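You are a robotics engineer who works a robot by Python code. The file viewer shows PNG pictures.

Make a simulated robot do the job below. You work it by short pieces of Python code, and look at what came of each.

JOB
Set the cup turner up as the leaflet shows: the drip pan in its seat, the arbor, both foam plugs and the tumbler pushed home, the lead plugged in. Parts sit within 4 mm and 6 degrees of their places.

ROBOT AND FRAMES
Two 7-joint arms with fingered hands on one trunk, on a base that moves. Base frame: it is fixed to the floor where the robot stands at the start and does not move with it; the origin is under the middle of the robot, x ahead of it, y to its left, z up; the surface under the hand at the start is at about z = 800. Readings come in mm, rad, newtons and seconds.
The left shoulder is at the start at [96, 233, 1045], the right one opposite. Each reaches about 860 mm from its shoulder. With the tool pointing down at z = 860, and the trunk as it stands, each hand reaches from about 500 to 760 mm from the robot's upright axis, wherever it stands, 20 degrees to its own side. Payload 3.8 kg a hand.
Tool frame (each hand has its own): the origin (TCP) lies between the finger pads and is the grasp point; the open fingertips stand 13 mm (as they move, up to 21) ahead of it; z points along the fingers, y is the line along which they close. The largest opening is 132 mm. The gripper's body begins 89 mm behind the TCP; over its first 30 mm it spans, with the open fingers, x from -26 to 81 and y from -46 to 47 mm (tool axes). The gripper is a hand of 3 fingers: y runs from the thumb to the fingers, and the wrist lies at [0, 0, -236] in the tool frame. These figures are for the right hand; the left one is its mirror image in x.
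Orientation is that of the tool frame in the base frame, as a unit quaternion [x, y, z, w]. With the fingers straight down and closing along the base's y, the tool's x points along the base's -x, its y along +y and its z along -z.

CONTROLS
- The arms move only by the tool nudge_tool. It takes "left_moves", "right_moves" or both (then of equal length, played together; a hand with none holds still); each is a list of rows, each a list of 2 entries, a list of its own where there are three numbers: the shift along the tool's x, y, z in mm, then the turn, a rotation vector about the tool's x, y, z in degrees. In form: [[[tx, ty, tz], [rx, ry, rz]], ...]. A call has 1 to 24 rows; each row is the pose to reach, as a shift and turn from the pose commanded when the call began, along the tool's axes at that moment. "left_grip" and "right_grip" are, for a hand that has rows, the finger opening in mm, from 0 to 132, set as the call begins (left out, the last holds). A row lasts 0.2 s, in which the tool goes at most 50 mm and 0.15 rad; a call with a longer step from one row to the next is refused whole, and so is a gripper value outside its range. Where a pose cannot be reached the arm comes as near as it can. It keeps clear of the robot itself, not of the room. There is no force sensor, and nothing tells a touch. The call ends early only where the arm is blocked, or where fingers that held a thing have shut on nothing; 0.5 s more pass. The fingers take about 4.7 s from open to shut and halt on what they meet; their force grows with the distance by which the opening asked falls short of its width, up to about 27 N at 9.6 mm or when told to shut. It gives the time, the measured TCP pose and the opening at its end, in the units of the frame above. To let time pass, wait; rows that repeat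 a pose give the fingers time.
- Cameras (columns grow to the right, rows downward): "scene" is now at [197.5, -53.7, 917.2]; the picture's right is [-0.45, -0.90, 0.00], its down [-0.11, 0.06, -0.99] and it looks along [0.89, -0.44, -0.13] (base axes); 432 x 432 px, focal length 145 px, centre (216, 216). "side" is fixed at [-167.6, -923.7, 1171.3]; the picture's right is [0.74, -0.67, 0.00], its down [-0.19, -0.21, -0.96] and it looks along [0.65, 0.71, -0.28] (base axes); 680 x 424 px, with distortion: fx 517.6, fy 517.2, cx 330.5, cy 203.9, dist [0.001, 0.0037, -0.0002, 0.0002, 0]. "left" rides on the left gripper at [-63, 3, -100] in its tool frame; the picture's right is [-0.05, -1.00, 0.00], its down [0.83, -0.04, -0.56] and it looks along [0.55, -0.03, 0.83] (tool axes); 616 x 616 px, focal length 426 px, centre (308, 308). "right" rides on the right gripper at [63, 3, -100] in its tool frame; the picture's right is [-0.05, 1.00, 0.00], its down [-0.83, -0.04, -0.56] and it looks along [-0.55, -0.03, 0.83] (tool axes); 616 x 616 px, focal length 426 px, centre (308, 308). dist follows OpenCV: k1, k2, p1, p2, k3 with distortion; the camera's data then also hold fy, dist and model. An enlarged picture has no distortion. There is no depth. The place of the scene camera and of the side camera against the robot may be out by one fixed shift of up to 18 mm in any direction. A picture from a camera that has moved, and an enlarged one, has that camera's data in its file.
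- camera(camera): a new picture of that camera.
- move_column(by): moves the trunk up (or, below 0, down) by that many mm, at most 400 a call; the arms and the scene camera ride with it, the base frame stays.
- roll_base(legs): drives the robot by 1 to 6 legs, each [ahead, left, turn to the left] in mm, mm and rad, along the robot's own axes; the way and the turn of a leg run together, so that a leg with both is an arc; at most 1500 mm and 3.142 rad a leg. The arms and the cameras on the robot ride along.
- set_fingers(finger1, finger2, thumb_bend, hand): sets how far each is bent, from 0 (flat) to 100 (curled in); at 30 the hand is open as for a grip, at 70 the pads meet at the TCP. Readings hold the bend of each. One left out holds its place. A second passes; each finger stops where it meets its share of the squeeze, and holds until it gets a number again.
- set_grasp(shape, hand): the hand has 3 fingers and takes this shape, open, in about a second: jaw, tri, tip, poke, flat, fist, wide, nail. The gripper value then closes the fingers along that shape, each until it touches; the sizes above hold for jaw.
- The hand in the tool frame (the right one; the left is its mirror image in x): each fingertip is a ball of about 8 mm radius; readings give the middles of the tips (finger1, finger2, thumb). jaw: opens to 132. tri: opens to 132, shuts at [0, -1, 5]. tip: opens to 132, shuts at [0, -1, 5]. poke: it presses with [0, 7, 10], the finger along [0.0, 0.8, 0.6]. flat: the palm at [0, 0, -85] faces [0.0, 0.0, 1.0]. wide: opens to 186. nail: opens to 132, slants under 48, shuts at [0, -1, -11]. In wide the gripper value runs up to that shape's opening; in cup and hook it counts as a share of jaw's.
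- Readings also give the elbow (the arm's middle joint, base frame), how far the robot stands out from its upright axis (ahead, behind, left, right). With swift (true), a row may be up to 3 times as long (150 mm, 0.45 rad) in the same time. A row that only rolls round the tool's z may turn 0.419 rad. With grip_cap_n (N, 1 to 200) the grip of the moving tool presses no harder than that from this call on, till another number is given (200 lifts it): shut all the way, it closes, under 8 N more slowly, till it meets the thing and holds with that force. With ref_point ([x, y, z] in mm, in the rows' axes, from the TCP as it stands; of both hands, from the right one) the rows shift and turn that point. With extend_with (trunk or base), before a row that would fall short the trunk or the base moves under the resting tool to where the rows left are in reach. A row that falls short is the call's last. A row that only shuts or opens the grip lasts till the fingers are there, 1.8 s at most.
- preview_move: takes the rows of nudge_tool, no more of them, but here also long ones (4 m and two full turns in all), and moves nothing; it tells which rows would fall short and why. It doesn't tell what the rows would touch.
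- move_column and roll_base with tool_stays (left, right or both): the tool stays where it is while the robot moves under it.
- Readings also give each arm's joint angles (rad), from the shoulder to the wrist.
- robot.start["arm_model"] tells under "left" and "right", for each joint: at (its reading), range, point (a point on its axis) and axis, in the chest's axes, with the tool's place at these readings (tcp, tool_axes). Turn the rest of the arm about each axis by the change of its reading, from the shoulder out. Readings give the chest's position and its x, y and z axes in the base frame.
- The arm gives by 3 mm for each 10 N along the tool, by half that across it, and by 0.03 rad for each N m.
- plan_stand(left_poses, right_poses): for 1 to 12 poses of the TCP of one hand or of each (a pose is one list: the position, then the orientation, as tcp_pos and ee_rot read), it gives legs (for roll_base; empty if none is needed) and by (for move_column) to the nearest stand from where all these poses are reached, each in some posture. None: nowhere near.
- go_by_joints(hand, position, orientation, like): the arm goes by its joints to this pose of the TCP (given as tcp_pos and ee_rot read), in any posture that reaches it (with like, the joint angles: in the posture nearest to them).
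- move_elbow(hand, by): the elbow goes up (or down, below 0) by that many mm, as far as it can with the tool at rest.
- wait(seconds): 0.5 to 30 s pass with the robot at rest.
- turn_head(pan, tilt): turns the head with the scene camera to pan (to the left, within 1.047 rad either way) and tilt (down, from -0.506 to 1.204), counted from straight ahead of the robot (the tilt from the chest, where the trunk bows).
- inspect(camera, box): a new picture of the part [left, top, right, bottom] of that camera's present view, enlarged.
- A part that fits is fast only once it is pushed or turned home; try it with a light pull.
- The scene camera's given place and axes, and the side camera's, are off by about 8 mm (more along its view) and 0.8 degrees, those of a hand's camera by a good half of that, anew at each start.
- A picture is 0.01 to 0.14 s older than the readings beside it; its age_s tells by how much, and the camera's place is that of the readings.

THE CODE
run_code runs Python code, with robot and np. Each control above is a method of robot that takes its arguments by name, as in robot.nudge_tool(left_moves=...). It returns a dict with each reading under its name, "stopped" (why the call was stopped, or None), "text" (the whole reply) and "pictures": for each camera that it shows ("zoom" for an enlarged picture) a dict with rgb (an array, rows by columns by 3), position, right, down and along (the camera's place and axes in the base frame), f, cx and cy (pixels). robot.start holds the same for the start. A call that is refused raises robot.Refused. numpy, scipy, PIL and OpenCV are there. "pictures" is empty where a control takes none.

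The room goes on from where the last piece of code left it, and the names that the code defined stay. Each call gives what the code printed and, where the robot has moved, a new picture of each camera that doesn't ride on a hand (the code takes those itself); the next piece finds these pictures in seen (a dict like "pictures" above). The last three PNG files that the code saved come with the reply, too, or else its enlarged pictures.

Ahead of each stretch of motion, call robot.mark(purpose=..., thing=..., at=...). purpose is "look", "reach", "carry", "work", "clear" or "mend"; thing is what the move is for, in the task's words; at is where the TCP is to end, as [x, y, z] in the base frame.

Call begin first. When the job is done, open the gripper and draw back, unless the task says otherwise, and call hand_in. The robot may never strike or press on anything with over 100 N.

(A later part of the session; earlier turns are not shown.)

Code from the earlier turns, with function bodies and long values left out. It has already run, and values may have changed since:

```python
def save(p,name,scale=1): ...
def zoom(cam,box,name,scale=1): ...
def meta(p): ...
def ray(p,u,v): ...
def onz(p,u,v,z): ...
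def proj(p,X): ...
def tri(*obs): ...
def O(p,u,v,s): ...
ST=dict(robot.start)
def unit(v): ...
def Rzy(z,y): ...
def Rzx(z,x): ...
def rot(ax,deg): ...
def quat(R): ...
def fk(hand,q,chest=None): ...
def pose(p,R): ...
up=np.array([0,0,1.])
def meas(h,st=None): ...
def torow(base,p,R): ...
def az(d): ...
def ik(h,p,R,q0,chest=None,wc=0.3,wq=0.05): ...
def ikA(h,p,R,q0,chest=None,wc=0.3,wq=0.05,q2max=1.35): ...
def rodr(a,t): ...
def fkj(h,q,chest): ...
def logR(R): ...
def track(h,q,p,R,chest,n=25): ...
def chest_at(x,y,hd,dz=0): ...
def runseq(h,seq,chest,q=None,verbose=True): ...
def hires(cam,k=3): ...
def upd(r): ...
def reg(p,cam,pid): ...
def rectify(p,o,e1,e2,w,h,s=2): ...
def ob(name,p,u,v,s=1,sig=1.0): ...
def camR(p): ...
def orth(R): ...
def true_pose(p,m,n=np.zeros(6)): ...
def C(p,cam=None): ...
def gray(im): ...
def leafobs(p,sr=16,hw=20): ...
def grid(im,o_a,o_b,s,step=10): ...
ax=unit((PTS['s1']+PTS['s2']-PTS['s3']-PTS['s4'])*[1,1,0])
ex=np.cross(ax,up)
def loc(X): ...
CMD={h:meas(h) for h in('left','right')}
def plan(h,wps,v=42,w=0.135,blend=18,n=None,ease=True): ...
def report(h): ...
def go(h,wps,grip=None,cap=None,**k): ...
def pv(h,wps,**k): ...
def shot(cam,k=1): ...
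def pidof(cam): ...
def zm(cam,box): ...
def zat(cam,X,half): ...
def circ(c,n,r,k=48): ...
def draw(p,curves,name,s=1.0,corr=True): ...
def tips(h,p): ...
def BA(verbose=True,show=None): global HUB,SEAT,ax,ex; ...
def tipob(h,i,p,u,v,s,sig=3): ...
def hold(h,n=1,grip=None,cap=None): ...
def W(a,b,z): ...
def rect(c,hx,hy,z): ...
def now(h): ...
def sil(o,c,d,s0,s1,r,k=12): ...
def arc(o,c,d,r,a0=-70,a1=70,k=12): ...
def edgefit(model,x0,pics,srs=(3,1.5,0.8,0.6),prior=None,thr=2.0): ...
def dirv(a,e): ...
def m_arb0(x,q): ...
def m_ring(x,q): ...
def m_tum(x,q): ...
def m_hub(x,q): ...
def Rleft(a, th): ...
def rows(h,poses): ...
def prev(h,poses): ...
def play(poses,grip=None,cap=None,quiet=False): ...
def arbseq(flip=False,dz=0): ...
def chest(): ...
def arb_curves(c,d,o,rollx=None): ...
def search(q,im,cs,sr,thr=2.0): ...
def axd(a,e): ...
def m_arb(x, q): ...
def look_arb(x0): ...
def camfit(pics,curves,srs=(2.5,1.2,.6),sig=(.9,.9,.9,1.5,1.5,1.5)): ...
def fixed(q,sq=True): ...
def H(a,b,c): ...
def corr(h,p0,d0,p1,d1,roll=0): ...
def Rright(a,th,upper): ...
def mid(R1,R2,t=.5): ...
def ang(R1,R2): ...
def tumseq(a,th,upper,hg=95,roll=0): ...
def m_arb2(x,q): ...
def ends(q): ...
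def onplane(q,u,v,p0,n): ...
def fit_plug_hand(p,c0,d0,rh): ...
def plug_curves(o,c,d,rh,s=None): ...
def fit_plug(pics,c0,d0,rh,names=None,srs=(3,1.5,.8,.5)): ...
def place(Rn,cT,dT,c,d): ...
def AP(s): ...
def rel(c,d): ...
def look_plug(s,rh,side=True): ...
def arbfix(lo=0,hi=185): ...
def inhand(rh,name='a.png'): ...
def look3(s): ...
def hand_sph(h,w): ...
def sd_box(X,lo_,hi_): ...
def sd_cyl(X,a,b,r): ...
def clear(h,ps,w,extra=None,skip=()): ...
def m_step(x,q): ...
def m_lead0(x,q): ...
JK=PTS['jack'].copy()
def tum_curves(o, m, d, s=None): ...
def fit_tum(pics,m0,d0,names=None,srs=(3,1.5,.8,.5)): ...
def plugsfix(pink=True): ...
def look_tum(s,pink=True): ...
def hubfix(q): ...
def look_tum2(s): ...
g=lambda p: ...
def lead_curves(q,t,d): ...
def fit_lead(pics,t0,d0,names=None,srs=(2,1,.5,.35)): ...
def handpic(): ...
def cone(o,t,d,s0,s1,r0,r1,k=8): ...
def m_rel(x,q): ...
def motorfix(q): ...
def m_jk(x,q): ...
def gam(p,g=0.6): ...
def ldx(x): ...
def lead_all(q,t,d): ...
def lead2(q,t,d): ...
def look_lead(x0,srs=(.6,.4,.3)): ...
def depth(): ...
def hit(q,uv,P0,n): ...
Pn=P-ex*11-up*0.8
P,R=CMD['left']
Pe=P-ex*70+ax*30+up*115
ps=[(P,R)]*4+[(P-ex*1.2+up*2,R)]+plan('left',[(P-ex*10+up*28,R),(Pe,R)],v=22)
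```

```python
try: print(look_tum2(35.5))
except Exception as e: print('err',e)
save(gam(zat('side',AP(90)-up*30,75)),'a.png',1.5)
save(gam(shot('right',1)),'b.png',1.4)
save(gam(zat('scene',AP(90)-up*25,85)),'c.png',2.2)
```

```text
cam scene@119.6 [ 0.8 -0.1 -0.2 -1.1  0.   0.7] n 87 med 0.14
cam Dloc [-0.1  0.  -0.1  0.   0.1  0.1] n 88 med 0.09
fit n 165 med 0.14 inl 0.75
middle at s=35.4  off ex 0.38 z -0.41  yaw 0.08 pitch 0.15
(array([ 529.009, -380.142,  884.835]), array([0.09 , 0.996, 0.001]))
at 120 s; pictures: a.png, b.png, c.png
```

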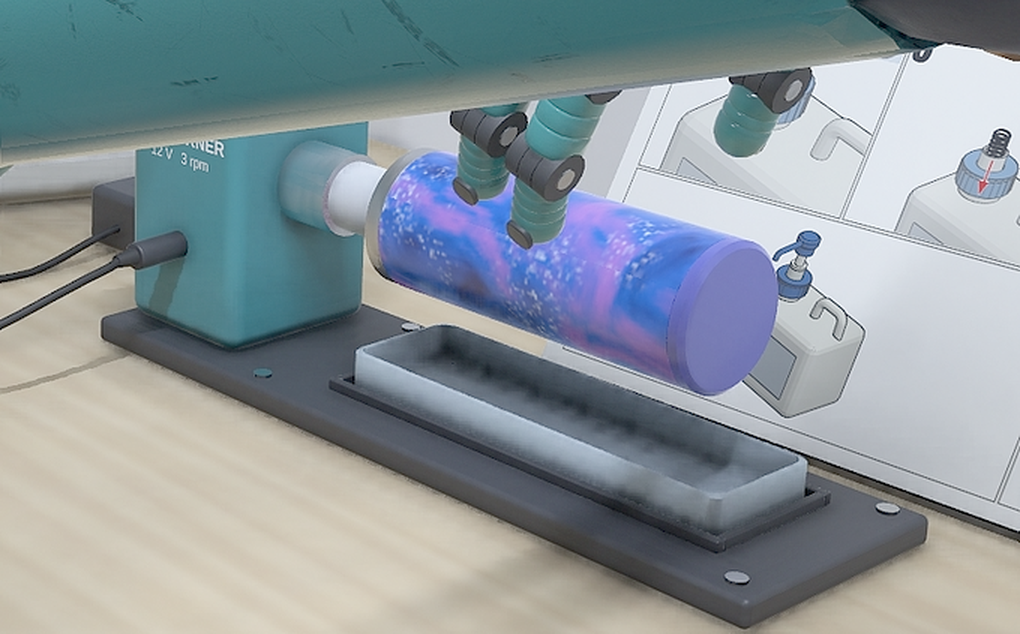

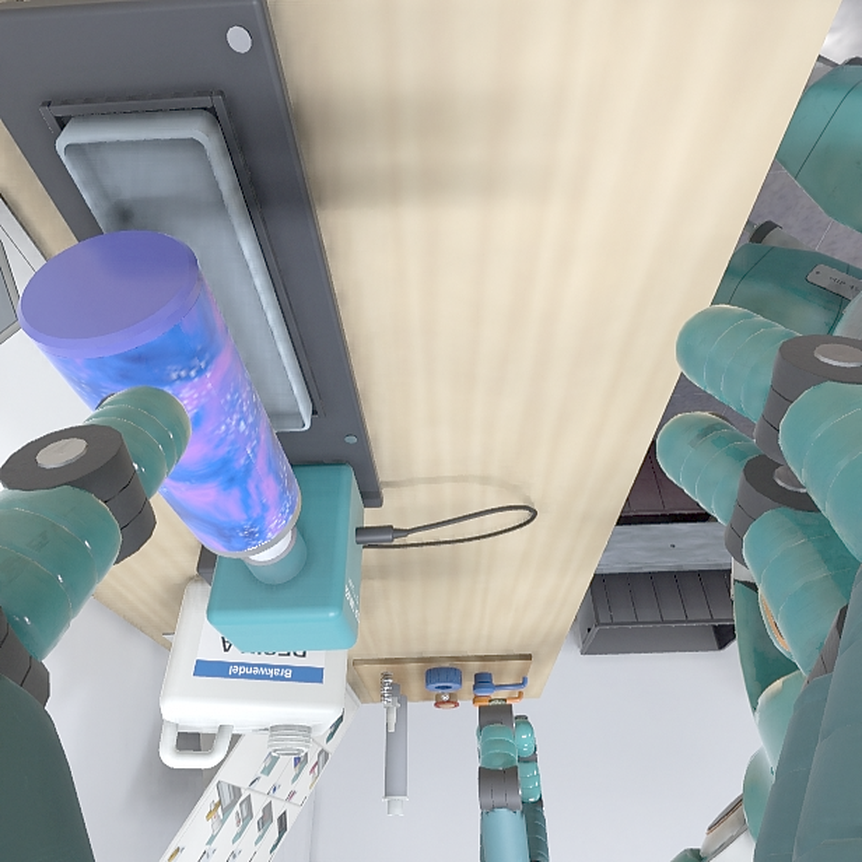

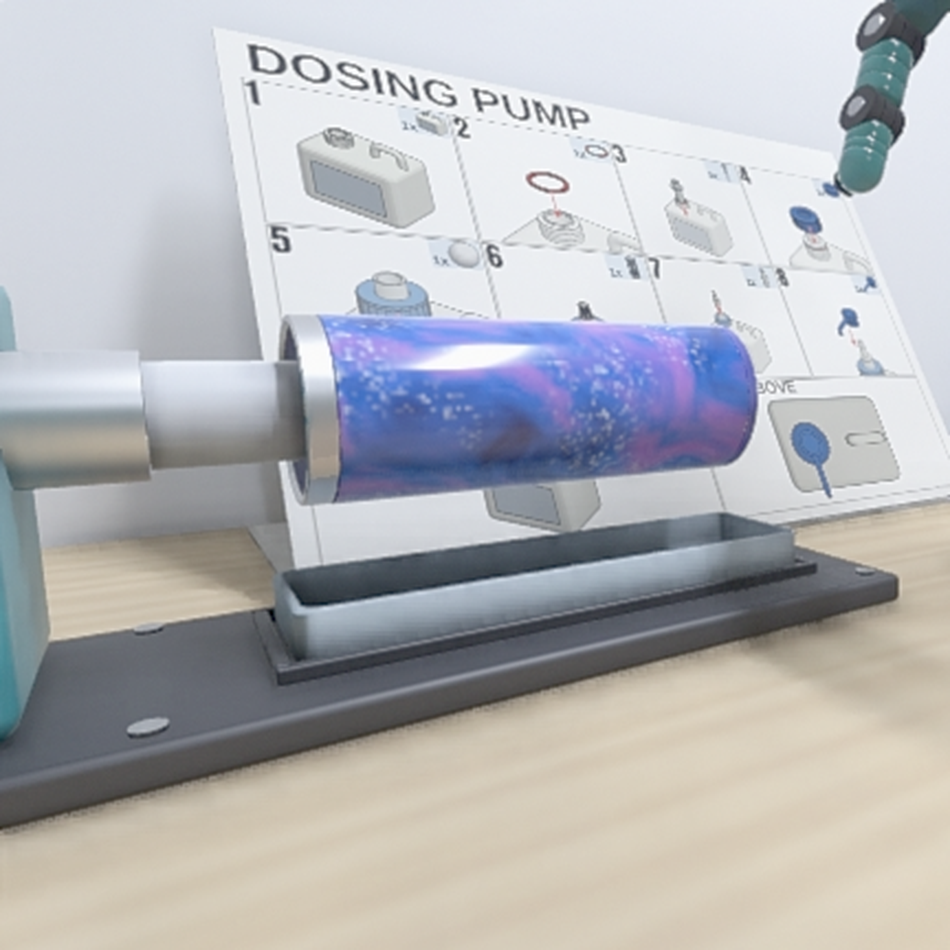

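Request:
hand_in()

```text
Handed in.
```

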